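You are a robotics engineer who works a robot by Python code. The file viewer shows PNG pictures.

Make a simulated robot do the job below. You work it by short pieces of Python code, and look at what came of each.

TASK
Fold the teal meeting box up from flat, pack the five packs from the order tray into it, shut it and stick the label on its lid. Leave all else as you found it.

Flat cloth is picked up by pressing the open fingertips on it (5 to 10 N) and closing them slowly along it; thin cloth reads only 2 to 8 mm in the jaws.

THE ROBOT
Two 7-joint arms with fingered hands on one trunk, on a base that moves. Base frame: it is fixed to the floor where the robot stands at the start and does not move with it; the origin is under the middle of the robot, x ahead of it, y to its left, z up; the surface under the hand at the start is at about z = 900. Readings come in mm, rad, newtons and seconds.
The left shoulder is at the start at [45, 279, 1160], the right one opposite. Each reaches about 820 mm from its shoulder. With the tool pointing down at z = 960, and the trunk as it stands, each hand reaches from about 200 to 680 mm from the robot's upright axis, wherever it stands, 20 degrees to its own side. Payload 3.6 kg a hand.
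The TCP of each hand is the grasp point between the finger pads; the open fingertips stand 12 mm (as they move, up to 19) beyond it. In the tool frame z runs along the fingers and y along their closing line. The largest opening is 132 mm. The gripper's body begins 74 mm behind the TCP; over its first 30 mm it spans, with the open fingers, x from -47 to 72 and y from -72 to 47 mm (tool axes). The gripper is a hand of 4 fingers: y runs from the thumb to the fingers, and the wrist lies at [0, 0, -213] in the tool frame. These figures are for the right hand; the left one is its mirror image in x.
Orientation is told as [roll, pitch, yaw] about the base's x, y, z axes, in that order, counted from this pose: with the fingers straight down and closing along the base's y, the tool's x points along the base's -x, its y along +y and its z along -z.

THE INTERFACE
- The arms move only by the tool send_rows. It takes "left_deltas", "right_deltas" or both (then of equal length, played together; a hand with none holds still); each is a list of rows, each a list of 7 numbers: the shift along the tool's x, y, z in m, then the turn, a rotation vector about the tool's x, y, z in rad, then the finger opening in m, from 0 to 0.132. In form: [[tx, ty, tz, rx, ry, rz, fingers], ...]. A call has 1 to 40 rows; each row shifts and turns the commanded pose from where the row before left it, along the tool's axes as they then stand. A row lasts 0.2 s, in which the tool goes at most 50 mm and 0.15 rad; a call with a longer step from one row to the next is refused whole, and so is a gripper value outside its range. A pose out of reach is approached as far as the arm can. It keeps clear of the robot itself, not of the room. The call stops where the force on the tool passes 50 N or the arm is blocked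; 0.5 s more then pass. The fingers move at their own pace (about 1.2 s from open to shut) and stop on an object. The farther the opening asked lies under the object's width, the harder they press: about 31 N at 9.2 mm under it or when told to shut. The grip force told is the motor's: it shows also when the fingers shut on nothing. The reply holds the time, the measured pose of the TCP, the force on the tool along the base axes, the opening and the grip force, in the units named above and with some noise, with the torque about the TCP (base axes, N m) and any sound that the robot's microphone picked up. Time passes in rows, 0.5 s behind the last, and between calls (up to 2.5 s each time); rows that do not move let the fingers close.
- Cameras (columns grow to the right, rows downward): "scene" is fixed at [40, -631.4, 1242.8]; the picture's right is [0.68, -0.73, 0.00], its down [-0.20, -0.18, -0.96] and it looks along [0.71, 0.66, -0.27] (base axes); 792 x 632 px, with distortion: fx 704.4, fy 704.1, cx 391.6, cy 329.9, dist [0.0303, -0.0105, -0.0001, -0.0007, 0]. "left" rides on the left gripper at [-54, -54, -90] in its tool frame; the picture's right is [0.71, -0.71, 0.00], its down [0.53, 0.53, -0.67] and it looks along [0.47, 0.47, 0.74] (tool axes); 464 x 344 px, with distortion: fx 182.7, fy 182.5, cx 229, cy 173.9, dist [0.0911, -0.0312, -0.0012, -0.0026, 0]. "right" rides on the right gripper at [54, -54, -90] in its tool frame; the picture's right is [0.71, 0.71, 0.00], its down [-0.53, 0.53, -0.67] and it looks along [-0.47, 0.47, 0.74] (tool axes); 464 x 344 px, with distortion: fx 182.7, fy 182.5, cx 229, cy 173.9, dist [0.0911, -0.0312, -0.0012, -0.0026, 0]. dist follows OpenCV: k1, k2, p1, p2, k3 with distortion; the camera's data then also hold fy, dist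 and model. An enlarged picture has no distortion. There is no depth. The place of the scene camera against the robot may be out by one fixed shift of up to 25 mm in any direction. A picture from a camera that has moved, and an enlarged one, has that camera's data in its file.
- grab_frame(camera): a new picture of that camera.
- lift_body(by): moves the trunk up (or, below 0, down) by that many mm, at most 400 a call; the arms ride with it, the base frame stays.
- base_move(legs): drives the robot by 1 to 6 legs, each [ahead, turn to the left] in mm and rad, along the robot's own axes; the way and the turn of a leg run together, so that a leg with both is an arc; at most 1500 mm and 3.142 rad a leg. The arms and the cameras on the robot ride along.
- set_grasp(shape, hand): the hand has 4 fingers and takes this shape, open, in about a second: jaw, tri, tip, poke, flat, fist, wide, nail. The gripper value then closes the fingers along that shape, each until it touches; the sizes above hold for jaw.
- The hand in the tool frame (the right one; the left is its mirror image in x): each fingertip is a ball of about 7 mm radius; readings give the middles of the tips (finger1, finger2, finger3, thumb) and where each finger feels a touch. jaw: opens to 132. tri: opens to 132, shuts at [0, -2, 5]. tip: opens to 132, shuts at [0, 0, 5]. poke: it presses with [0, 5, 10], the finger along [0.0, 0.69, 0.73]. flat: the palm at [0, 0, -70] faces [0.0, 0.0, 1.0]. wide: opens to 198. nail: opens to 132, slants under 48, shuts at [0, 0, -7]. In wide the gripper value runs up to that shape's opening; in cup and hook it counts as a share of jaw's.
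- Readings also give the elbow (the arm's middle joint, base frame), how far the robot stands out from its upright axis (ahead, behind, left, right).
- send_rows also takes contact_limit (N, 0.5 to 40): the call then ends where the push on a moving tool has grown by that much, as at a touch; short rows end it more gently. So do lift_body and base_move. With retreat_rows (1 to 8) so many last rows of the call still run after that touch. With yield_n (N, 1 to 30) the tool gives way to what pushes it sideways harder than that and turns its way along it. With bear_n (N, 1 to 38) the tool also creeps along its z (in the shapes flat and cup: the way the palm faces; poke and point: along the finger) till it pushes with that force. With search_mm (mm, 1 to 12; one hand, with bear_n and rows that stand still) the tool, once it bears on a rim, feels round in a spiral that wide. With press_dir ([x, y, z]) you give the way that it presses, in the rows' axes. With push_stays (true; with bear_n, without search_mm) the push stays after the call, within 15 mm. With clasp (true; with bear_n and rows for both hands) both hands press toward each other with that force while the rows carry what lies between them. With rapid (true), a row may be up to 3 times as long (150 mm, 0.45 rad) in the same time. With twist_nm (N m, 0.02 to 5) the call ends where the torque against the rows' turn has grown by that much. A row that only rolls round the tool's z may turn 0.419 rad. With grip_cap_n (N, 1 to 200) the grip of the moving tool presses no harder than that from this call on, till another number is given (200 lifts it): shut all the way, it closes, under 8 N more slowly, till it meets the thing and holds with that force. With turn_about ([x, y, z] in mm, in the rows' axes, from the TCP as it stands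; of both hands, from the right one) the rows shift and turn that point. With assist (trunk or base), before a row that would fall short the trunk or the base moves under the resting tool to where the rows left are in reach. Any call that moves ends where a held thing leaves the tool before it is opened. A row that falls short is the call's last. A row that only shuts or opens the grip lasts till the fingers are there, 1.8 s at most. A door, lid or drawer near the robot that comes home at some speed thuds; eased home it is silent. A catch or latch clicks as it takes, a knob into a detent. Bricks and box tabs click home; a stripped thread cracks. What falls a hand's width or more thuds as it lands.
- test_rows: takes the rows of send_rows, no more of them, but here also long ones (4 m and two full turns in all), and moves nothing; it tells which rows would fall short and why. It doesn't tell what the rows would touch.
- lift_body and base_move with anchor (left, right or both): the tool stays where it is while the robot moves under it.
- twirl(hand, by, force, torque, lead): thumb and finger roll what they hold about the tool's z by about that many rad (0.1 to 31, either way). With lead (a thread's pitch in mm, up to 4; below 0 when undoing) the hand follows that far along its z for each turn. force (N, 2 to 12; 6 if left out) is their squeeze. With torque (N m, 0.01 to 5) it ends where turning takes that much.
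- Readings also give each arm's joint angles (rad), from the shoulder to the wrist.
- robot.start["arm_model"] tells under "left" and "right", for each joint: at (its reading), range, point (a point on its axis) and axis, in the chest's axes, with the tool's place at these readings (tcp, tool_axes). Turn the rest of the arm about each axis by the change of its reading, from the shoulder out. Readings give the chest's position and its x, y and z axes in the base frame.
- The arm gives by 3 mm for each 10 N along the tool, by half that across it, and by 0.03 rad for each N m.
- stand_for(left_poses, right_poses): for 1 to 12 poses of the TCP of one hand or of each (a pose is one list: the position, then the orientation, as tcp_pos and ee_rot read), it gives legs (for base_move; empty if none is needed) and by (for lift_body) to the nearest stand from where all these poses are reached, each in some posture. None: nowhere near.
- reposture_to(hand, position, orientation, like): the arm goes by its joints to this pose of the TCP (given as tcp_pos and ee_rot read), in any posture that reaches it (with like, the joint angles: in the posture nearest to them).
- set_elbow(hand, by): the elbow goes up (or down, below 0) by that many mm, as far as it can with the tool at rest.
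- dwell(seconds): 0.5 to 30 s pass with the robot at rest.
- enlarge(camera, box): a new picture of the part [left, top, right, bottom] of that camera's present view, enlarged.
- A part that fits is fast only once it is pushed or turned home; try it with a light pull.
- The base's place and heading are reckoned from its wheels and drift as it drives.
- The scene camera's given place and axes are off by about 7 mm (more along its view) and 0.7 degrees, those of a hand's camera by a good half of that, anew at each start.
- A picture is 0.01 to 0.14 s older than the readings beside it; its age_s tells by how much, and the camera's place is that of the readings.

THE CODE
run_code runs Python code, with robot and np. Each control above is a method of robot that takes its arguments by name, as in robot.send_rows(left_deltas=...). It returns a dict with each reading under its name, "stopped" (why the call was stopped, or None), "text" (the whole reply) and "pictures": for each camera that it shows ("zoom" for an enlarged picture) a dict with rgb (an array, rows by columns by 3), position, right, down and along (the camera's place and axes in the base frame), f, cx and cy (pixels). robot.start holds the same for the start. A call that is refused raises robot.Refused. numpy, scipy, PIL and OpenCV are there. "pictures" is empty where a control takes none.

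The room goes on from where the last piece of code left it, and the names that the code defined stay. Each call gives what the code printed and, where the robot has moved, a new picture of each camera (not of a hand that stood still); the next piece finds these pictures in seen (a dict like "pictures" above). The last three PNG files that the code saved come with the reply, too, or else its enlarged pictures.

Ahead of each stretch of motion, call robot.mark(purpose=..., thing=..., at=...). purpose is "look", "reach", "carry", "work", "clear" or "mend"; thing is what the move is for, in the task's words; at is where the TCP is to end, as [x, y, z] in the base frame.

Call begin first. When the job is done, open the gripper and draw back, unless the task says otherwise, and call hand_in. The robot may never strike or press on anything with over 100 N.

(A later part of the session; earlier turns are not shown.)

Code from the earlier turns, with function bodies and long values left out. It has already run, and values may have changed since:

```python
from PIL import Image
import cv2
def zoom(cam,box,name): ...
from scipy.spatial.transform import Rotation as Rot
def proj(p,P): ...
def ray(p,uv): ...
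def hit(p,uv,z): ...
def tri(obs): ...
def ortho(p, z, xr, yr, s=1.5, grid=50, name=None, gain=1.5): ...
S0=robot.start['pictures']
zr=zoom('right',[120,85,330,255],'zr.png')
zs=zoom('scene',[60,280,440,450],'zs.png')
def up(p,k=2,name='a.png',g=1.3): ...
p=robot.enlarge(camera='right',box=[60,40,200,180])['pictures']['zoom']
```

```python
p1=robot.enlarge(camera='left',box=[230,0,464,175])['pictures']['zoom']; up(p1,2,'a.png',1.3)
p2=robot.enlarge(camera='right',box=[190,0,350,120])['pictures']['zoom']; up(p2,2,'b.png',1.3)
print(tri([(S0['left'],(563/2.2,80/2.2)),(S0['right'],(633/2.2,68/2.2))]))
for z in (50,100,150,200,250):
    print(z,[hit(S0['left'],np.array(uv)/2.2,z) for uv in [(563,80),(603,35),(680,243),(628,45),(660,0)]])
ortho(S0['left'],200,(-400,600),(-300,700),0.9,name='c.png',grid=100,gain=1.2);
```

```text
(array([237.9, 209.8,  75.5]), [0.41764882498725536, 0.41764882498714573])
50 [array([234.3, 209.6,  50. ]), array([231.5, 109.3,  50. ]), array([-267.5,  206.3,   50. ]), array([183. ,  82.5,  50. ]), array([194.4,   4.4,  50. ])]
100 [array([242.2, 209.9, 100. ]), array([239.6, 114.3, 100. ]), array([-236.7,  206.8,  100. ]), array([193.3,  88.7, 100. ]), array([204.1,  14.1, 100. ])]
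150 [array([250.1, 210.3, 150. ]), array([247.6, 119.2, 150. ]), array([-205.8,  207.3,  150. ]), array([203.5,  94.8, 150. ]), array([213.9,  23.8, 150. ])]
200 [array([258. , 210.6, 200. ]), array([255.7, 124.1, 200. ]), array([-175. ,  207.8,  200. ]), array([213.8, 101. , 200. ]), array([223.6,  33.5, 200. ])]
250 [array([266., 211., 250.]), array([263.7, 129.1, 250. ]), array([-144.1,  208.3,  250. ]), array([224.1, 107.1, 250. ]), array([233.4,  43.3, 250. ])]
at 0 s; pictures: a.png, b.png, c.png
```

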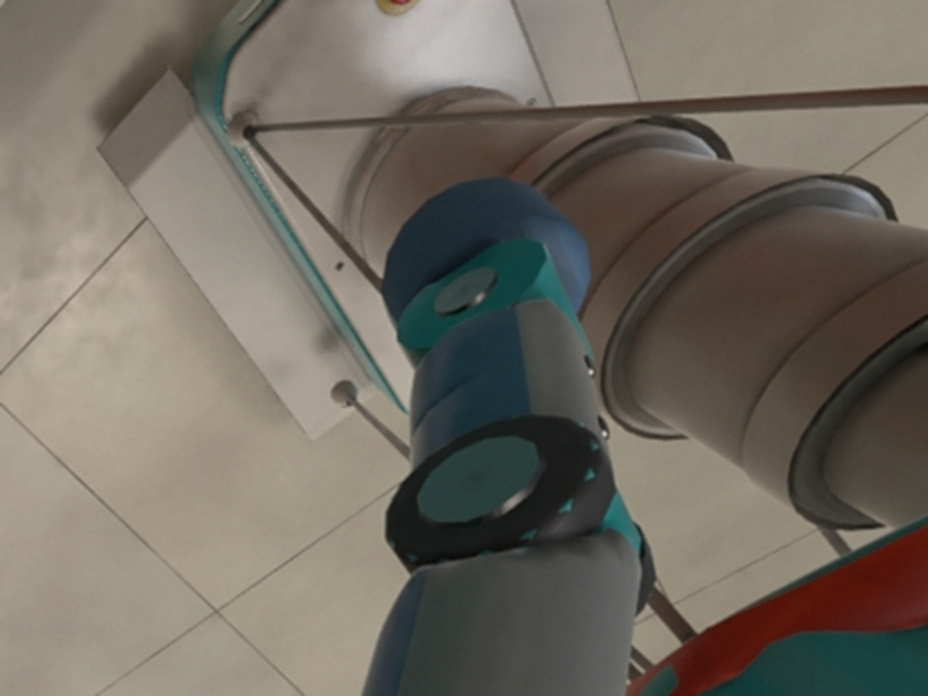

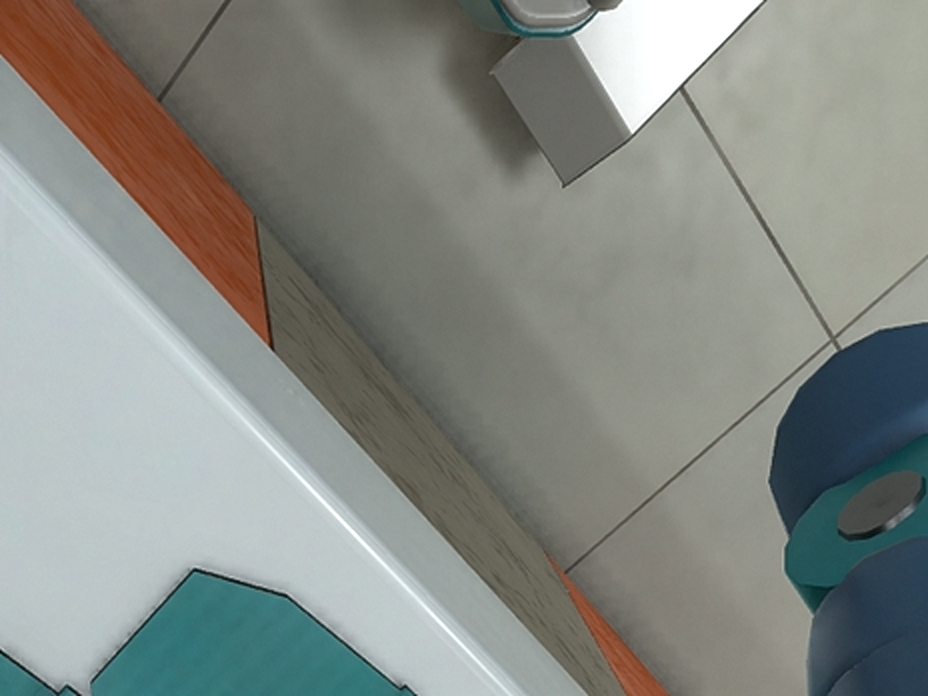

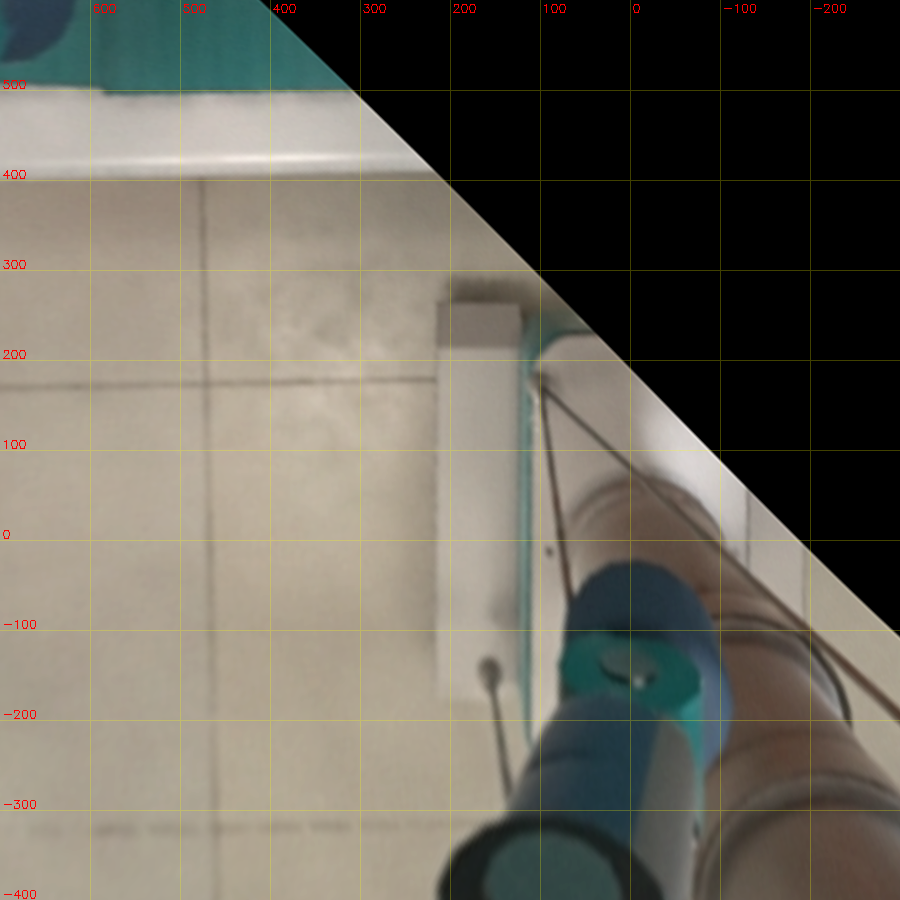

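```python
from scipy.optimize import least_squares
AM=robot.start['arm_model']
R0=np.diag([-1.,1,-1])
def rpy2R(e): return Rot.from_euler('xyz',e).as_matrix()@R0
def R2rpy(R): return Rot.from_matrix(R@R0.T).as_euler('xyz')
def rv(v): return cv2.Rodrigues(np.asarray(v,float))[0]
def logR(R): return Rot.from_matrix(R).as_rotvec()
AMn={h:dict(at=np.array(AM[h]['at']),rng=np.array(AM[h]['range']),pt=np.array(AM[h]['point']),ax=np.array(AM[h]['axis']),tcp=np.array(AM[h]['tcp']),T=np.array(AM[h]['tool_axes']).T) for h in ('left','right')}
def fk(h,q,chest):
    m=AMn[h]; R=chest[1].copy(); t=chest[0].copy(); pts=[];axs=[]
    for i in range(7):
        pts.append(R@m['pt'][i]+t); axs.append(R@m['ax'][i])
        Ri=rv(m['ax'][i]/np.linalg.norm(m['ax'][i])*(q[i]-m['at'][i]))
        t=t+R@(m['pt'][i]-Ri@m['pt'][i]); R=R@Ri
    return R@m['tcp']+t,R@m['T'],np.array(pts),np.array(axs)
def chest_of(r): return (np.array(r['chest position'],float),np.array(r['chest axes'],float).T)
def ik(h,p,R,chest,q0,it=80,margin=0.02):
    m=AMn[h]; q=np.array(q0,float); lo=m['rng'][:,0]+margin; hi=m['rng'][:,1]-margin
    for k in range(it):
        pp,RR,pts,axs=fk(h,q,chest)
        e=np.r_[(p-pp)/300,logR(R@RR.T)]
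        if np.linalg.norm(e)<1e-3: break
        J=np.vstack([np.cross(axs,pp-pts).T/300,axs.T])
        w=np.ones(7)
        for _ in range(3):
            Jw=J*w; dq=w*(Jw.T@np.linalg.solve(Jw@Jw.T+2e-3*np.eye(6),e))
            bad=((q>=hi-1e-6)&(dq>0))|((q<=lo+1e-6)&(dq<0))
            if not bad.any(): break
            w[bad]=0
        n=np.abs(dq).max()
        if n>0.3: dq*=0.3/n
        q=np.clip(q+dq,lo,hi)
    pp,RR,pts,axs=fk(h,q,chest)
    return q,np.linalg.norm(p-pp),np.linalg.norm(logR(R@RR.T))
st=robot.start; ch0=chest_of(st)
for h in ('left','right'):
    p,R,pts,_=fk(h,st[h+'_joint angles'],ch0); print(p,R2rpy(R),pts[3],st[h+'_tcp_pos'])
# scene calibration against right camera's plan
A=[(699,705),(701,760),(694,562),(697,617),(305,722),(308,777),(302,579),(304,635),(508,916),(839,891),(982,777),(190,207),(168,452),(825,421)]
B=[(717,726),(719,780),(713,586),(715,640),(327,737),(329,791),(323,597),(325,651),(531,929),(853,910),(993,799),(210,231),(189,469),(841,454)]
PA=np.array([[950-v/1.8,480-u/1.8,903] for u,v in A]); PB=np.array([[1000-v/1.7,530-u/1.7,903] for u,v in B])
UVs=proj(S0['scene'],PB)
def corr(p,c):
    q=dict(p); Rr=rv(c[3:6]); q['position']=p['position']+c[:3]
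    for k in('right','down','along'): q[k]=Rr@p[k]
    return q
def res(c): return np.r_[(proj(corr(S0['scene'],c),PA)-UVs).ravel()/0.7,c[:3]/15,c[3:]/0.012]
sol=least_squares(res,np.zeros(6)); CS=sol.x; print(CS[:3],np.degrees(CS[3:]),np.abs(res(CS)[:-6]).max()*0.7)
for z in (880,890,903,915): print(z,[hit(S0['left'],np.array(uv)/2.2,z) for uv in [(184,5),(90,238)]])
print(hit(S0['right'],proj(zr,[950-819/1.8,480-303/1.8,903])*0+proj(S0['right'],[950-819/1.8,480-303/1.8,903]),903))
```

```text
[ 353.6  270.2 1055.8] [-0.  0. -0.] [ 248.9  517.8 1161.4] [354.0, 270.0, 1051.7]
[ 418.4   -8.5 1125.9] [-0.  0.  0.] [ 357.3 -262.6 1214.7] [419.8, -8.3, 1123.8]
[ 2.8  2.  -2.3] [-0.4  0.1  0.2] 0.8706499333027864
880 [array([508.9, 323.7, 880. ]), array([512.3, 483.9, 880. ])]
890 [array([505.1, 319.6, 890. ]), array([508.4, 473.8, 890. ])]
903 [array([500.1, 314.4, 903. ]), array([503.2, 460.7, 903. ])]
915 [array([495.5, 309.6, 915. ]), array([498.5, 448.6, 915. ])]
[495.  311.7 903. ]
at 0 s; pictures: none, as the robot has not moved
```

```python
def tips_world(r,h):
    R=rpy2R(r[h+'_ee_rot']); return np.array(r[h+'_tcp_pos'])+np.array(r[h+'_fingertips'])@R.T
def draw_ball(im,p,c,rad,k,col=(255,0,0)):
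    d=c-p['position']; L=np.linalg.norm(d); d/=L
    a=np.cross(d,[0.3,0.5,0.8]); a/=np.linalg.norm(a); b=np.cross(d,a)
    th=np.linspace(0,2*np.pi,40)[:,None]
    rr=rad*np.sqrt(max(1-(rad/L)**2,0)); cc=c-d*rad*rad/L
    uv=proj(p,cc+rr*(np.cos(th)*a+np.sin(th)*b))
    cv2.polylines(im,[np.round(((uv+0.5)*k-0.5)).astype(np.int32)],True,col,1,cv2.LINE_AA)
for h,n in (('left','a.png'),('right','b.png')):
    im=up(S0[h],2.5,n)
    for c in tips_world(st,h): draw_ball(im,S0[h],c,7,2.5)
    Image.fromarray(im).save(n)
p=robot.enlarge(camera='right',box=[135,190,215,250])['pictures']['zoom']; im=up(p,2,'c.png',1.8)
for c in tips_world(st,'right'): draw_ball(im,p,c,7,2)
Image.fromarray(im).save('c.png')
```

```text
at 0 s; pictures: a.png, b.png, c.png
```

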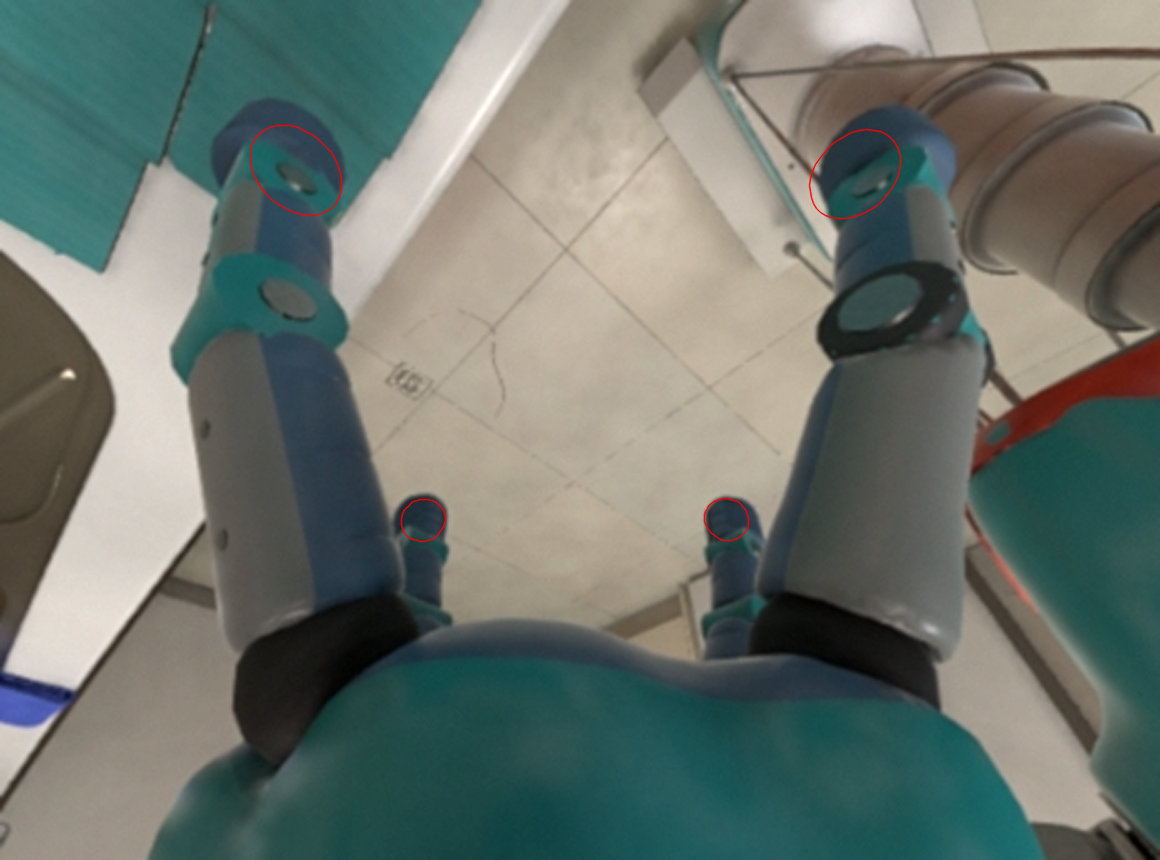

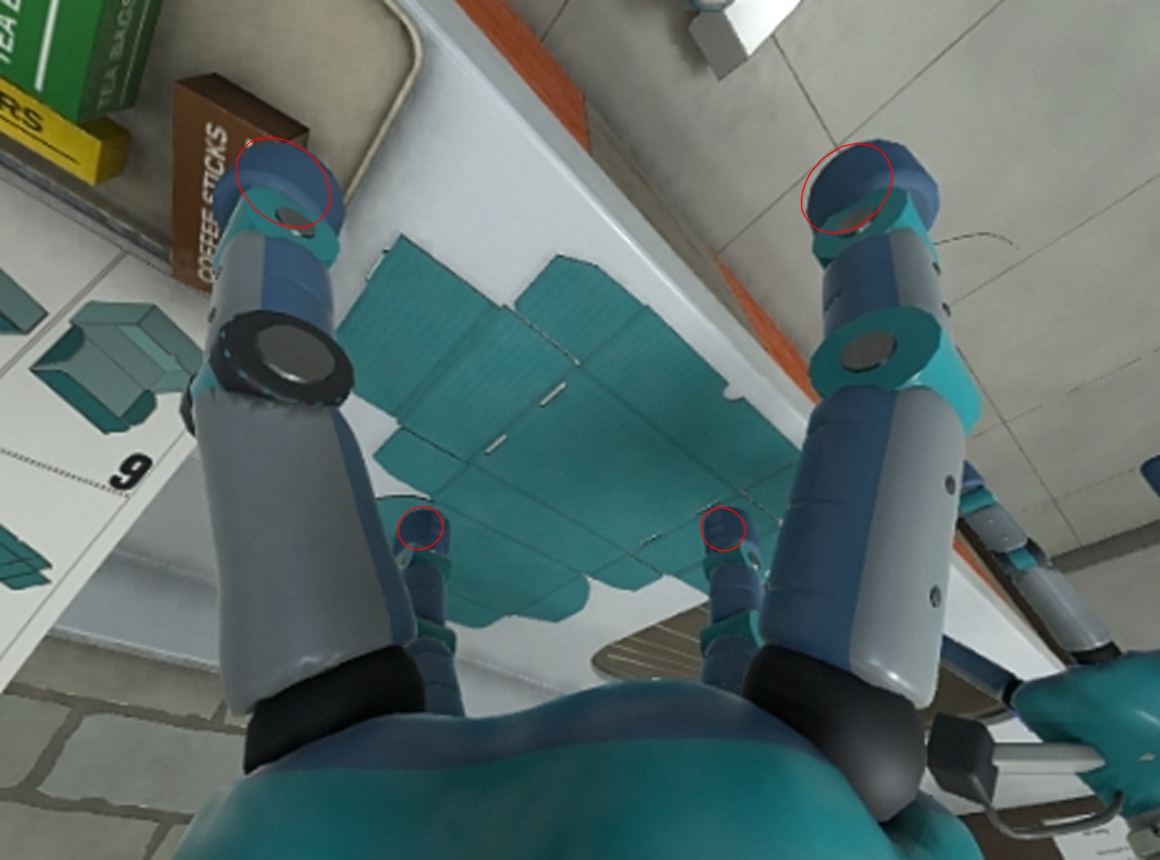

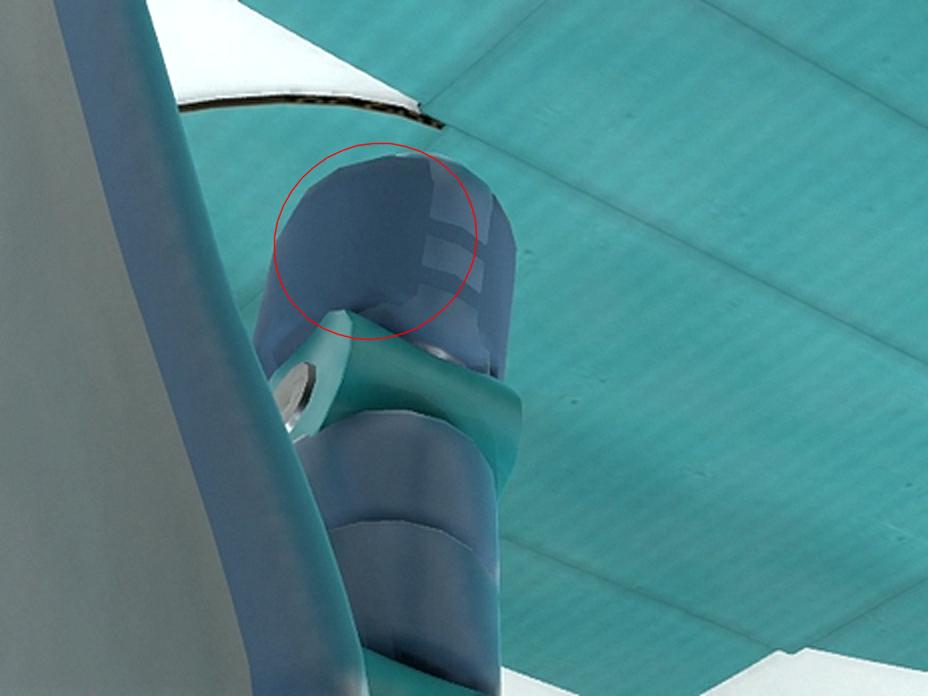

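```python
LAST=robot.start
def rep(r,hs=('left','right'),tips=False):
    global LAST
    if 'left_tcp_pos' in r: LAST=r
    print('t',r.get('time_s'),'stopped:',r.get('stopped'))
    for h in hs:
        print(' ',h,np.array(r[h+'_tcp_pos']),np.round(np.degrees(r[h+'_ee_rot']),1),'F',np.array(r[h+'_contact_force']),'T',r[h+'_wrist_torque'],'w',r[h+'_grip_width'],'g',r[h+'_grasp_force'],'q',[round(x,2) for x in r[h+'_joint angles']])
        if tips: print('    tips',r[h+'_fingertips'])
    known=('time_s','left_','right_','trunk travel','robot x','stands out','chest ')
    for l in r['text'].split('\n'):
        if not l.startswith(known) or 'touch' in l or 'feel' in l: print('   |',l)
    return r
robot.mark(purpose='reach',thing='teal meeting box',at=[550,192,1124])
r=rep(robot.base_move(legs=[[0,1.2],[190,0],[45,-1.2],[26,0]]))
print(r['text'])
```

```text
t 8.8 stopped: None
  left [ 489.3  490.2 1053. ] [ 0.  -0.1 -0.2] F [-0.5 -0.2  1. ] T [-0.01, -0.01, 0.0] w 132.0 g 0.0 q [1.15, 1.18, -0.62, 2.19, -1.35, 1.93, -0.29]
  right [ 554.7  212.2 1123.5] [ 0.  -0.2 -0.3] F [-0.4  0.   0.1] T [-0.01, 0.02, -0.02] w 132.0 g 0.0 q [1.68, 0.38, -0.84, 1.45, 1.63, -2.01, -0.13]
time_s: 8.8
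left_tcp_pos: [489.3, 490.2, 1053.0]
left_ee_rot: [0.0, -0.001, -0.003]
left_contact_force: [-0.5, -0.2, 1.0]
left_wrist_torque: [-0.01, -0.01, 0.0]
left_grip_width: 132.0
left_grasp_force: 0.0
left_shape: jaw
left_fingertips: [[-73.1, -0.7, 5.3], [0.2, 73.2, 5.5], [72.3, -0.6, 4.9], [-0.1, -73.2, 5.6]]
left_joint angles: [1.154, 1.18, -0.62, 2.192, -1.347, 1.93, -0.295]
left_elbow: [386.6, 737.6, 1162.0]
right_tcp_pos: [554.7, 212.2, 1123.5]
right_ee_rot: [0.0, -0.003, -0.005]
right_contact_force: [-0.4, 0.0, 0.1]
right_wrist_torque: [-0.01, 0.02, -0.02]
right_grip_width: 132.0
right_grasp_force: 0.0
right_shape: jaw
right_fingertips: [[72.2, -0.2, 5.0], [0.0, 71.9, 4.0], [-72.1, 0.4, 4.8], [0.0, -73.2, 5.0]]
right_joint angles: [1.684, 0.38, -0.845, 1.452, 1.63, -2.011, -0.127]
right_elbow: [491.5, -40.0, 1215.5]
trunk travel left (down, up): [-425.0, 251.0]
robot x, y, heading: [133.5, 222.0, -0.006]
stands out: [498.0, 261.0, 588.0, 348.0]
chest position: [141.5, 222.0, 1148.0]
chest axes: [[0.9996, -0.0033, -0.0285], [0.0033, 1.0, 0.0001], [0.0285, -0.0002, 0.9996]]
at 9 s; pictures: scene, right, left
```

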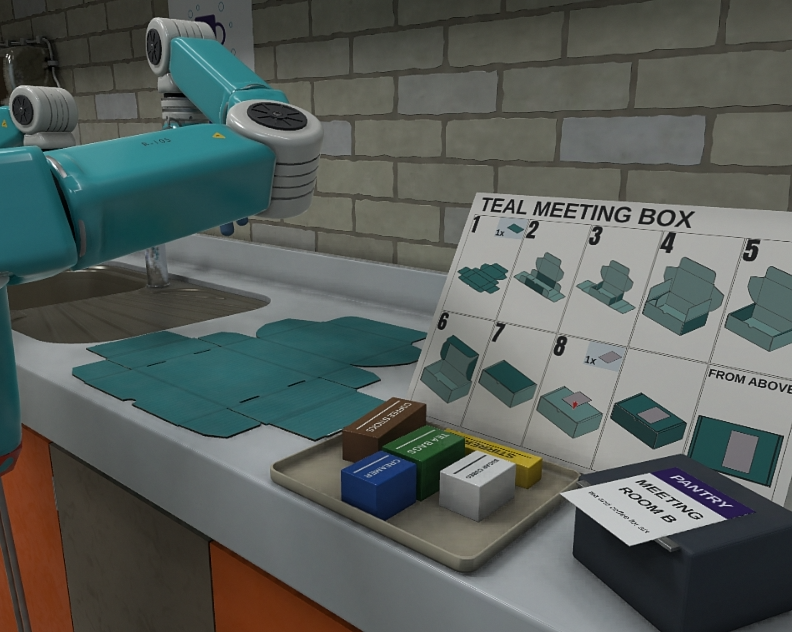

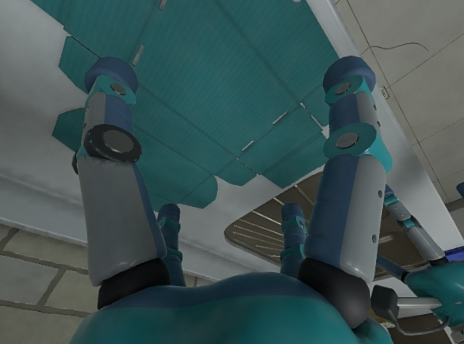

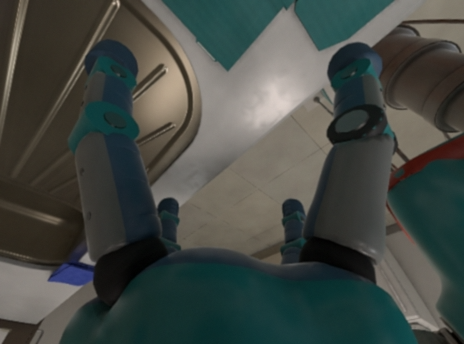

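```python
def Rz(a): return rv([0,0,a])
def Ry(a): return rv([0,a,0])
def Rx(a): return rv([a,0,0])
d2r=np.pi/180
BOX=dict(c=np.array([578.,201.5,903.]),yaw=2.0*d2r)
def b2w(P,B=None):
    B=B or BOX; return np.asarray(P,float)@Rz(B['yaw']).T+B['c']
def w2b(P,B=None):
    B=B or BOX; return (np.asarray(P,float)-B['c'])@Rz(B['yaw'])
def inbox(p,B=None):
    B=B or BOX; q=dict(p); R=Rz(B['yaw']).T; q['position']=R@(p['position']-B['c'])
    for k in('right','down','along'): q[k]=R@p[k]
    return q
zr2=robot.enlarge(camera='right',box=[40,0,340,222])['pictures']['zoom']
zl2=robot.enlarge(camera='left',box=[130,0,400,200])['pictures']['zoom']
ortho(inbox(zr),0,(-170,380),(-290,290),1.8,name='a.png',grid=25)
ortho(inbox(zr2),0,(-170,380),(-290,290),1.8,name='b.png',grid=25)
ortho(inbox(zl2),0,(-200,50),(50,350),2.5,name='c.png',grid=25);
```

```text
at 9 s; pictures: a.png, b.png, c.png
```

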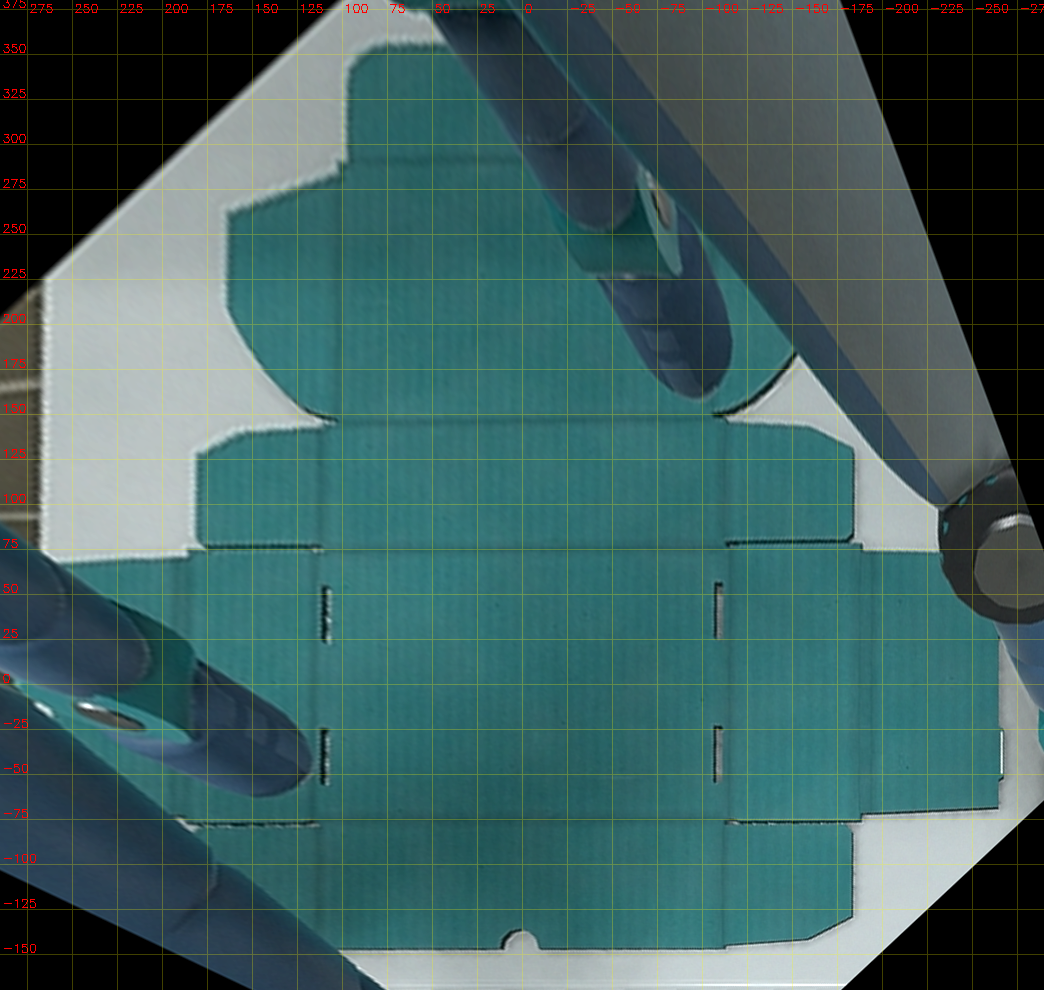

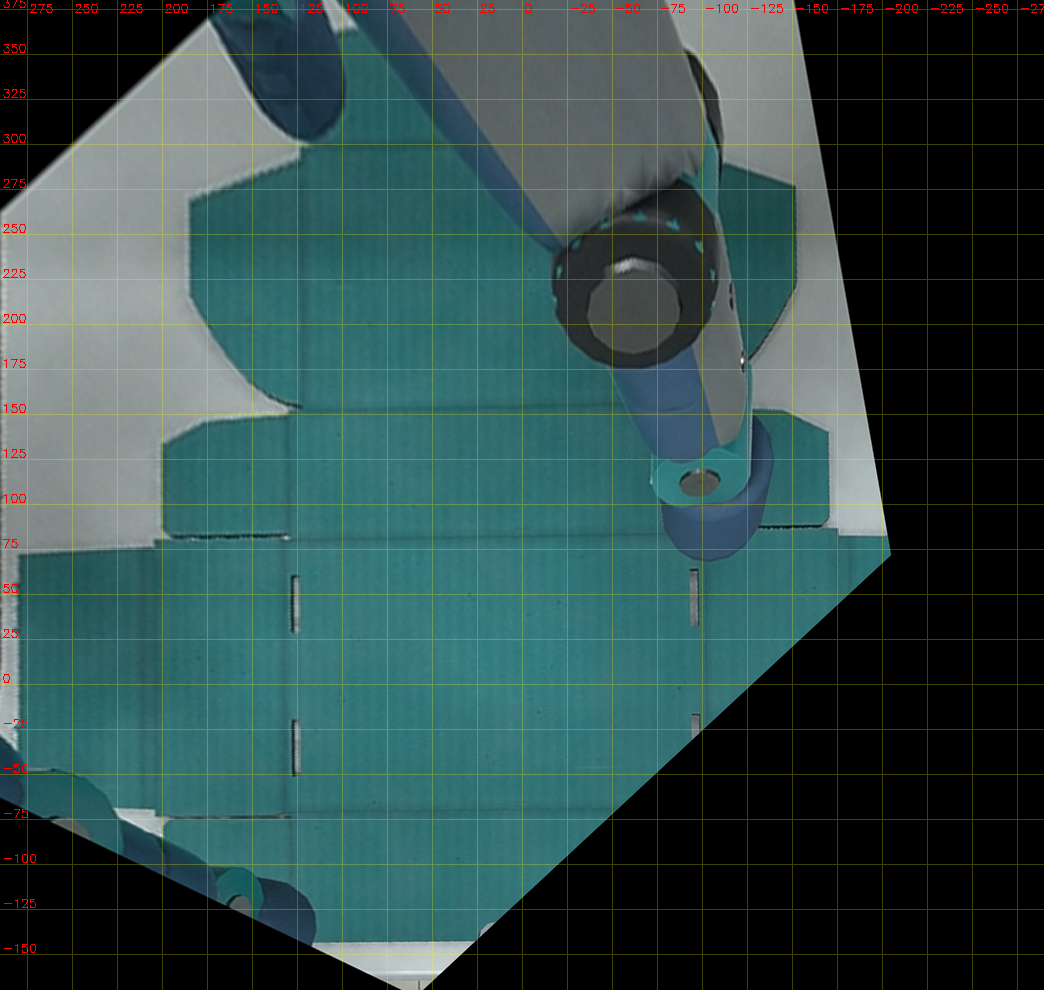

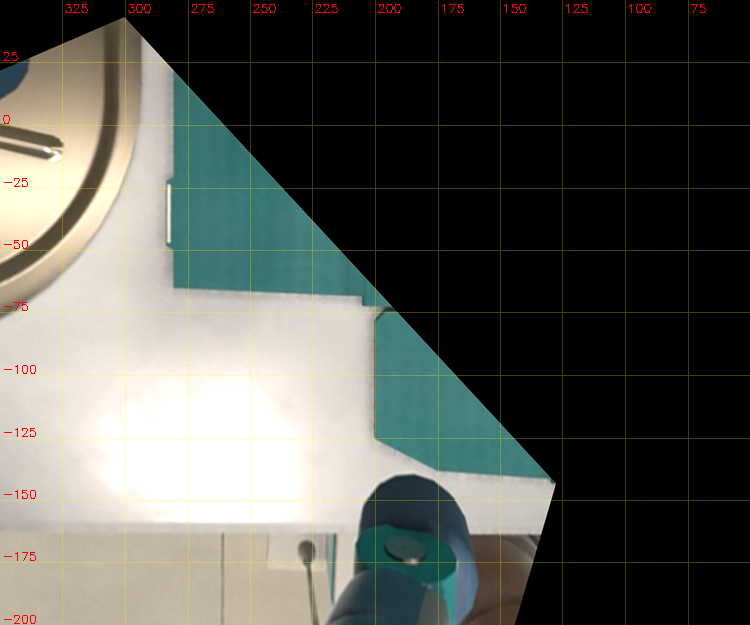

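```python
from scipy.interpolate import PchipInterpolator
from scipy.spatial.transform import Slerp
BOX=dict(c=np.array([583.5,217.2,903.]),yaw=2.4*d2r)
GR={'left':132.,'right':132.}
CMD={'left':None,'right':None}
def pose(h,r=None):
    r=r or LAST; return np.array(r[h+'_tcp_pos'],float),rpy2R(r[h+'_ee_rot'])
def ori(yaw,tilt=0,az=0):
    # wrist leans by tilt (deg) toward azimuth az (deg)
    a=az*d2r; return rv(np.array([-np.sin(a),np.cos(a),0])*tilt*d2r)@Rz(yaw*d2r)@R0
def dense(start,keys,smooth=True,n=30):
    K=[start]+list(keys)
    P=np.array([k[0] for k in K],float); G=np.array([k[2] for k in K],float)
    Rs=Rot.from_matrix(np.array([k[1] for k in K]))
    seg=[max(np.linalg.norm(P[i+1]-P[i]),200*np.linalg.norm((Rs[i+1]*Rs[i].inv()).as_rotvec()),0.3*abs(G[i+1]-G[i]),1e-3) for i in range(len(K)-1)]
    t=np.r_[0,np.cumsum(seg)]
    tt=np.concatenate([np.linspace(t[i],t[i+1],n,endpoint=False) for i in range(len(K)-1)]+[[t[-1]]])
    Pp=PchipInterpolator(t,P)(tt) if (smooth and len(K)>2) else np.stack([np.interp(tt,t,P[:,i]) for i in range(3)],1)
    return Pp,Slerp(t,Rs)(tt),np.interp(tt,t,G)
def plan(h,keys,v=40,w=0.12,gv=22,smooth=True,start=None,ease=True,nrows=None):
    if start is None:
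        p,R=CMD[h] if CMD[h] is not None else pose(h); start=(p,R,GR[h])
    ks=[];pr=start
    for k in keys:
        k=tuple(k)+(None,)*(3-len(k)); k=tuple(pr[i] if k[i] is None else k[i] for i in range(3)); k=(np.array(k[0],float),k[1],k[2]); ks.append(k); pr=k
    P,Rs,G=dense(start,ks,smooth)
    c=np.maximum.reduce([np.linalg.norm(np.diff(P,axis=0),axis=1)/v,(Rs[1:]*Rs[:-1].inv()).magnitude()/w,np.abs(np.diff(G))/gv])+1e-9
    s=np.r_[0,np.cumsum(c)]; T=s[-1]
    N=nrows or max(1,int(np.ceil(T+(1 if ease and T>2 else 0)-1e-6)))
    wts=np.ones(N)
    if ease and N>=3 and T>2: wts[0]=wts[-1]=0.5
    ss=np.minimum(np.cumsum(wts)/wts.sum()*T,T)
    Ri=Slerp(s,Rs)(ss).as_matrix()
    return [start]+[(np.array([np.interp(x,s,P[:,i]) for i in range(3)]),Ri[j],float(np.interp(x,s,G))) for j,x in enumerate(ss)]
def rows_of(tr):
    out=[]
    for a,b in zip(tr[:-1],tr[1:]):
        out.append([float(x) for x in np.r_[a[1].T@(b[0]-a[0])/1000,logR(a[1].T@b[1]),min(max(b[2],0),198)/1000]])
    return out
def pad(L,Rr):
    if L and Rr:
        n=max(len(L),len(Rr)); L=L+[L[-1]]*(n-len(L)); Rr=Rr+[Rr[-1]]*(n-len(Rr))
    return L,Rr
def test(L=None,Rr=None):
    L,Rr=pad(L,Rr); kw={}
    def thin(tr):
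        if len(tr)<=41: return tr
        idx=np.unique(np.round(np.linspace(0,len(tr)-1,41)).astype(int)); return [tr[i] for i in idx]
    if L: kw['left_deltas']=rows_of(thin(L))
    if Rr: kw['right_deltas']=rows_of(thin(Rr))
    t=robot.test_rows(**kw); print(t['text']); return t
def run(L=None,Rr=None,quiet=False,tips=False,**kw):
    global LAST
    L,Rr=pad(L,Rr); n=len(L or Rr)-1; i=0
    nch=int(np.ceil(n/40)); step=int(np.ceil(n/nch))
    while i<n:
        a={}
        if L: a['left_deltas']=rows_of(L[i:i+step+1])
        if Rr: a['right_deltas']=rows_of(Rr[i:i+step+1])
        r=robot.send_rows(**a,**kw); LAST=r; i=min(n,i+step)
        for h,tr in (('left',L),('right',Rr)):
            if tr:
                GR[h]=tr[i][2]
                CMD[h]=None if (r['stopped'] or 'bear_n' in kw or 'yield_n' in kw) else (tr[i][0],tr[i][1])
        if r['stopped']: break
    if not quiet:
        rep(r,[h for h,tr in (('left',L),('right',Rr)) if tr],tips)
        for h,tr in (('left',L),('right',Rr)):
            if tr: p,R=pose(h); print('   err',h,p-tr[-1][0],np.degrees(logR(R@tr[-1][1].T)))
    return r
def still(h,n=2,g=None):
    p,R=CMD[h] if CMD[h] is not None else pose(h); return [(p,R,GR[h])]+[(p,R,GR[h] if g is None else g)]*n
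# blank model (top-face frame, z=0 at top face, hinges at mid thickness)
def mir(P): return [(u,-v) for u,v in P]
earF=[(-77.5,113),(-77.5,181),(-82,185.5),(-131,185.5),(-144,160),(-147,113)]
earB=[(77.5,113),(77.5,181),(82,185.5),(130,185.5),(143,160),(146,113)]
flapL=[(148.5,106),(150,118),(160,132),(182,152),(211,168),(267,168),(289,106)]
outL=[(-76,115.5),(-76,187.5),(76,187.5),(76,115.5)]; strL=[(-73,187.5),(-73,194),(73,194),(73,187.5)]
innL=[(-73,194),(-70,264),(-53,264),(-52,266.5),(-27,266.5),(-26,264),(26,264),(27,266.5),(52,266.5),(53,264),(70,264),(73,194)]
PAN={ # name: (parent, hinge point, axis, polygon)
 'base':(None,(0,0),(0,0),[(-76,-115.5),(-76,115.5),(76,115.5),(76,-115.5)]),
 'front':('base',(-76,0),(0,1),[(-76,-113),(-76,113),(-149,113),(-149,10),(-142,8),(-139,0),(-142,-8),(-149,-10),(-149,-113)]),
 'back':('base',(76,0),(0,-1),[(76,-113),(76,113),(147.5,113),(147.5,-113)]),
 'lid':('back',(147.5,0),(0,-1),[(147.5,-106),(147.5,106),(292,106),(292,-106)]),
 'tuck':('lid',(292,0),(0,-1),[(292,-101),(292,101),(342,101),(353,96),(358,85),(358,-85),(353,-96),(342,-101)]),
 'eFL':('front',(0,113),(1,0),earF),'eFR':('front',(0,-113),(-1,0),mir(earF)),
 'eBL':('back',(0,113),(1,0),earB),'eBR':('back',(0,-113),(-1,0),mir(earB)),
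 'fL':('lid',(0,106),(1,0),flapL),'fR':('lid',(0,-106),(-1,0),mir(flapL)),
 'oL':('base',(0,115.5),(1,0),outL),'sL':('oL',(0,187.5),(1,0),strL),'iL':('sL',(0,194),(1,0),innL),
 'oR':('base',(0,-115.5),(-1,0),mir(outL)),'sR':('oR',(0,-187.5),(-1,0),mir(strL)),'iR':('sR',(0,-194),(-1,0),mir(innL))}
ANG={k:0. for k in PAN}
HZ=-1.5
def frames(A=None,B=None):
    A={**ANG,**(A or {})}; B=B or BOX; F={}
    for k,(par,hp,ax,poly) in PAN.items():
        if par is None: F[k]=(Rz(B['yaw']),B['c'].copy()); continue
        Rp,tp=F[par]; Rl=rv(np.array([ax[0],ax[1],0.])*A[k]*d2r); h=np.array([hp[0],hp[1],HZ])
        F[k]=(Rp@Rl,tp+Rp@(h-Rl@h))
    return F
def ppt(name,P,A=None,B=None):
    R,t=frames(A,B)[name]; return np.asarray(P,float)@R.T+t
def line3(im,p,P,k,col,closed=True):
    P=np.asarray(P,float)
    if closed: P=np.vstack([P,P[:1]])
    for a,b in zip(P[:-1],P[1:]):
        Q=a+(b-a)*np.linspace(0,1,12)[:,None]; d=Q-p['position']; z=d@p['along']
        ok=(z>5)&(np.linalg.norm(d,axis=1)<2.1*z)
        if ok.sum()>1:
            uv=(proj(p,Q[ok])+0.5)*k-0.5
            if np.abs(uv).max()<1e5: cv2.polylines(im,[np.round(uv*8).astype(np.int32)],False,col,1,cv2.LINE_AA,3)
def overlay(p,name,k=2,A=None,B=None,g=1.4,only=None,zf=0,tips=True):
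    im=up(p,k,name,g); F=frames(A,B)
    for n,(par,hp,ax,poly) in PAN.items():
        if only is not None and n not in only: continue
        R,t=F[n]; line3(im,p,np.array([(u,v,zf) for u,v in poly])@R.T+t,k,(255,255,0))
    if tips:
        for h in('left','right'):
            for c in tips_world(LAST,h):
                d=c-p['position']
                if d@p['along']>0.5*np.linalg.norm(d): draw_ball(im,p,c,7,k)
    Image.fromarray(im).save(name); return im
# recalibrate the scene camera into the present frame (rigid move of the blank's frame)
B0=dict(c=np.array([578.,201.5,903.]),yaw=2.0*d2r)
def scn(p):
    q=corr(p,CS); R=Rz(SH[2]); q['position']=R@(q['position']-B0['c'])+B0['c']+np.array([SH[0],SH[1],SH[3]])
    for k in('right','down','along'): q[k]=R@q[k]
    return q
SH=[5.5,15.7,0.4*d2r,0]
overlay(scn(zs),'a.png',1.3); overlay(zr2,'b.png',2)
RH=ori(-20,38,205)
test(Rr=plan('right',[([545,160,935],RH,30)]))
test(L=plan('left',[([817,377,905],ori(2,10,90),44)]))
test(L=plan('left',[([760,402,905],ori(2,10,90),44)]));
```

```text
every row is in reach
right fingertips at the last pose, as now bent (base frame): [[489.0, 191.0, 901.0], [562.0, 225.0, 964.0], [605.0, 132.0, 963.0], [532.0, 98.0, 900.0]]
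left hand would fall short: row 10, 11 (row 10: the arm is stretched; short by 23.0 mm and 0.017 rad; no clear posture reaches the last pose from here; it does with the base 100.0 mm ahead and 0.0 to the left; it does with the tool turned by [0.017, -0.524, 0.087] rad about the base axes; with assist the robot looks for a place from which the rows are in reach)
left fingertips at the last pose, as now bent (base frame): [[891.0, 380.0, 901.0], [815.0, 449.0, 889.0], [745.0, 375.0, 902.0], [820.0, 305.0, 914.0]]
every row is in reach
left fingertips at the last pose, as now bent (base frame): [[833.0, 405.0, 901.0], [758.0, 474.0, 889.0], [688.0, 400.0, 902.0], [763.0, 330.0, 914.0]]
at 9 s; pictures: scene, a.png, b.png
```

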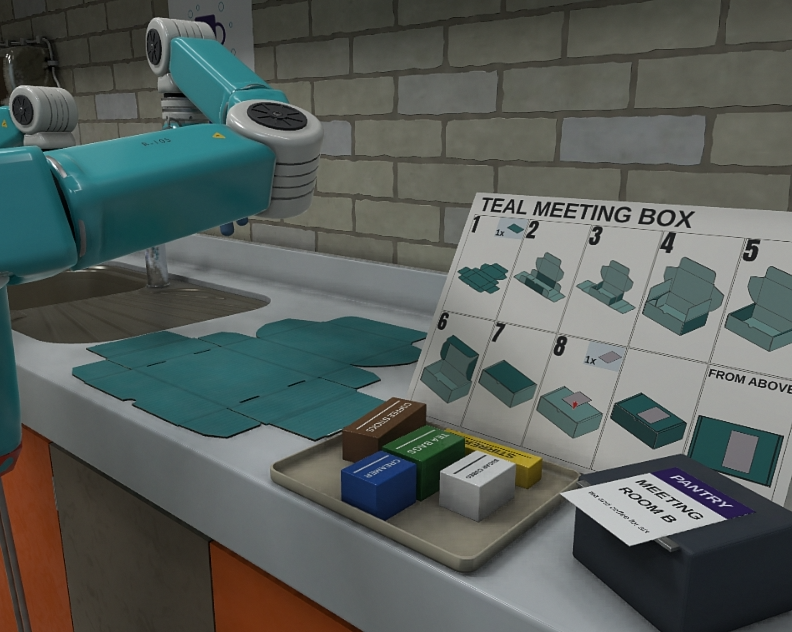

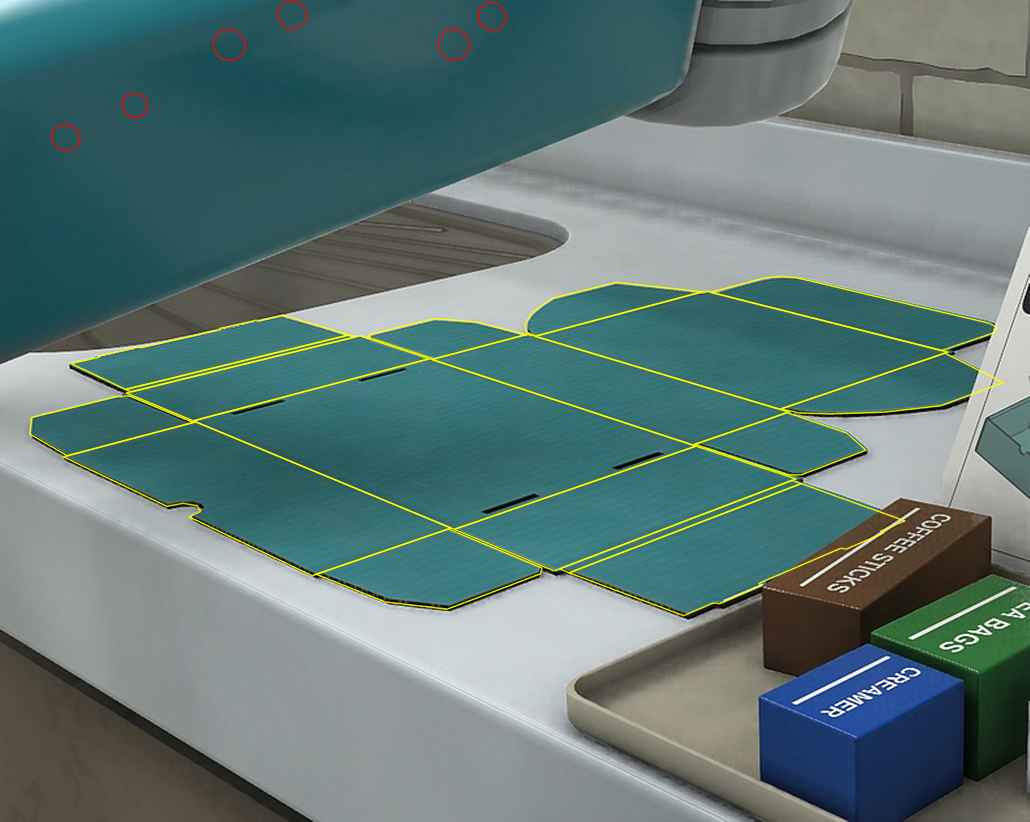

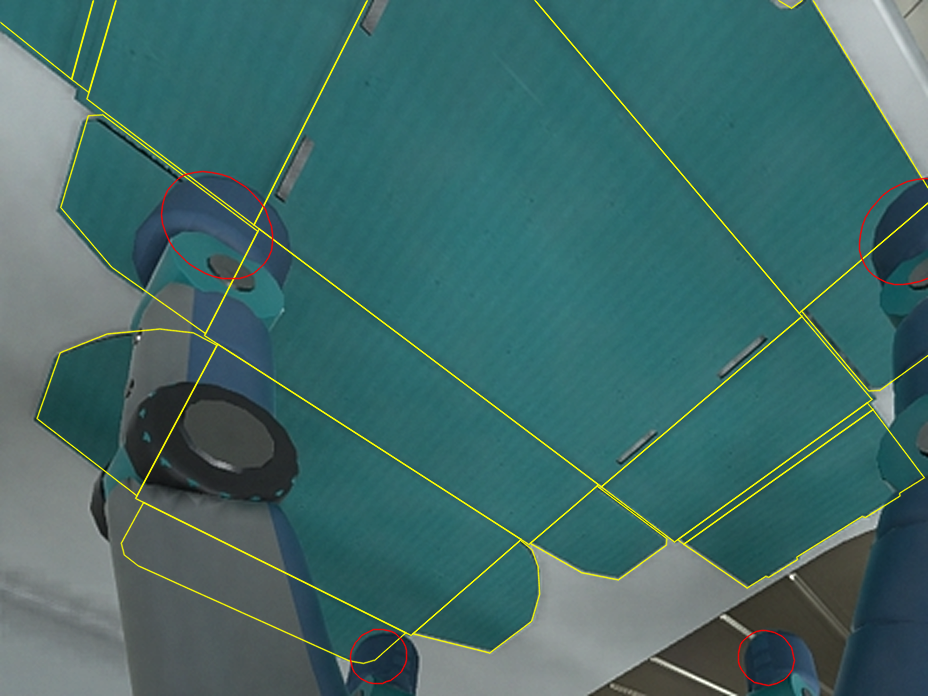

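```python
robot.mark(purpose='reach',thing='teal meeting box',at=[545,200,935])
r=rep(robot.set_grasp(shape='nail',hand='left'),['left'],True)
RH=ori(-20,38,205)
tgt=b2w([-42,-20,7+18]); pR=tgt-RH@np.array([13.5,-13.5,5]); print(pR)
Rr=plan('right',[(pR+[-5,0,60],ori(-15,28,205),50),(pR,RH,40)],v=35)
L=plan('left',[([735,425,990],ori(2.4,10,92.4),44)],v=35)
test(L,Rr)
r=run(L,Rr,tips=True)
```

```text
t 9.7 stopped: None
  left [ 491.5  491.8 1053.1] [ 0.   0.1 -0.3] F [ 0.9 -0.4 -0.7] T [0.02, -0.05, 0.01] w 132.0 g 0.1 q [1.15, 1.18, -0.62, 2.19, -1.35, 1.93, -0.3]
    tips [[-93.1, 0.2, -5.8], [0.2, 73.2, 5.5], [93.8, -0.1, -6.1], [-0.1, -73.2, 5.6]]
[553.2 200.5 943.7]
every row is in reach
left fingertips at the last pose, as now bent (base frame): [[826.0, 430.0, 998.0], [731.0, 496.0, 974.0], [641.0, 422.0, 997.0], [737.0, 352.0, 999.0]]
right fingertips at the last pose, as now bent (base frame): [[497.0, 232.0, 911.0], [570.0, 266.0, 973.0], [613.0, 174.0, 973.0], [541.0, 139.0, 910.0]]
t 12.6 stopped: None
  left [732.5 424.4 991.2] [-9.7  0.1  2.5] F [ 0.9 -0.5  0.3] T [0.01, -0.02, 0.02] w 46.3 g 0.0 q [1.44, 0.7, -1.01, 1.04, -1.57, 1.64, -0.9]
    tips [[-95.5, 0.0, -8.8], [-0.4, 27.4, -6.9], [96.5, -0.5, -8.9], [-0.6, -29.0, -6.8]]
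  right [552.1 200.5 946.2] [ 28.9 -25.6 -26.2] F [-0.1  0.   0.1] T [-0.01, 0.02, -0.03] w 38.9 g 0.1 q [1.33, 0.61, -1.26, 2.2, 0.75, -1.49, 0.61]
    tips [[25.6, 0.8, 5.2], [0.3, 26.4, 5.8], [-26.1, 0.0, 4.7], [0.1, -26.7, 4.8]]
   | left joints allow a turn about the tool's z of: [2.094, -3.84]
   | right joints allow a turn about the tool's z of: [3.491, -5.061]
   err left [-2.5 -0.6  1.2] [0.3 0.1 0.1]
   err right [-1.1 -0.   2.5] [0.1 0.2 0.6]
at 13 s; pictures: scene, right, left
```

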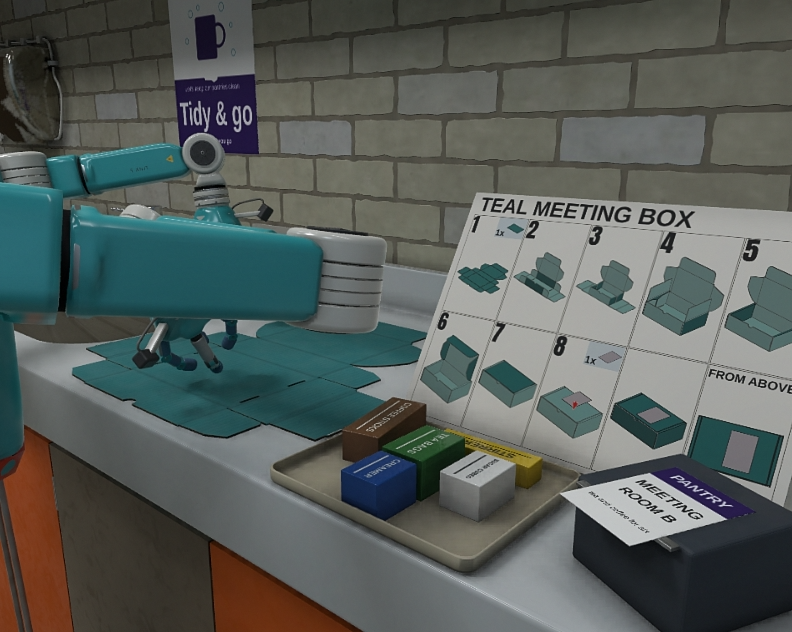

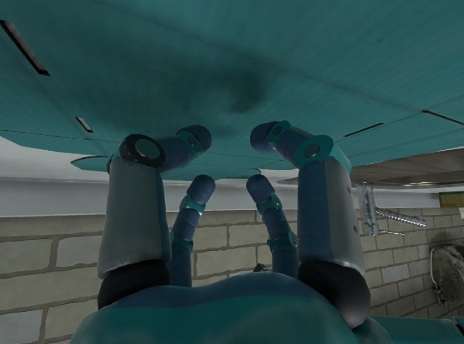

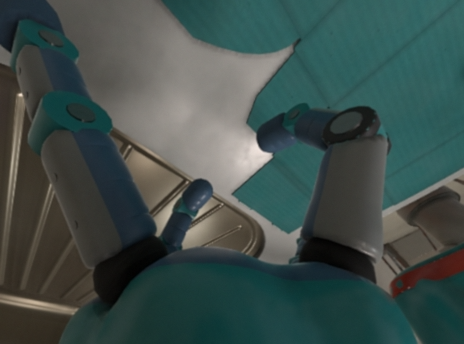

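```python
p=robot.enlarge(camera='left',box=[150,160,240,228])['pictures']['zoom']; im=up(p,2,'a.png',2)
for c in tips_world(LAST,'left'): draw_ball(im,p,c,7,2)
Image.fromarray(im).save('a.png')
p=robot.enlarge(camera='left',box=[240,85,390,197])['pictures']['zoom']; im=up(p,2,'b.png',2)
for c in tips_world(LAST,'left'): draw_ball(im,p,c,7,2)
Image.fromarray(im).save('b.png')
p=robot.enlarge(camera='scene',box=[120,290,252,395])['pictures']['zoom']; overlay(scn(p),'c.png',1.3,g=1.7);
```

```text
at 13 s; pictures: a.png, b.png, c.png
```

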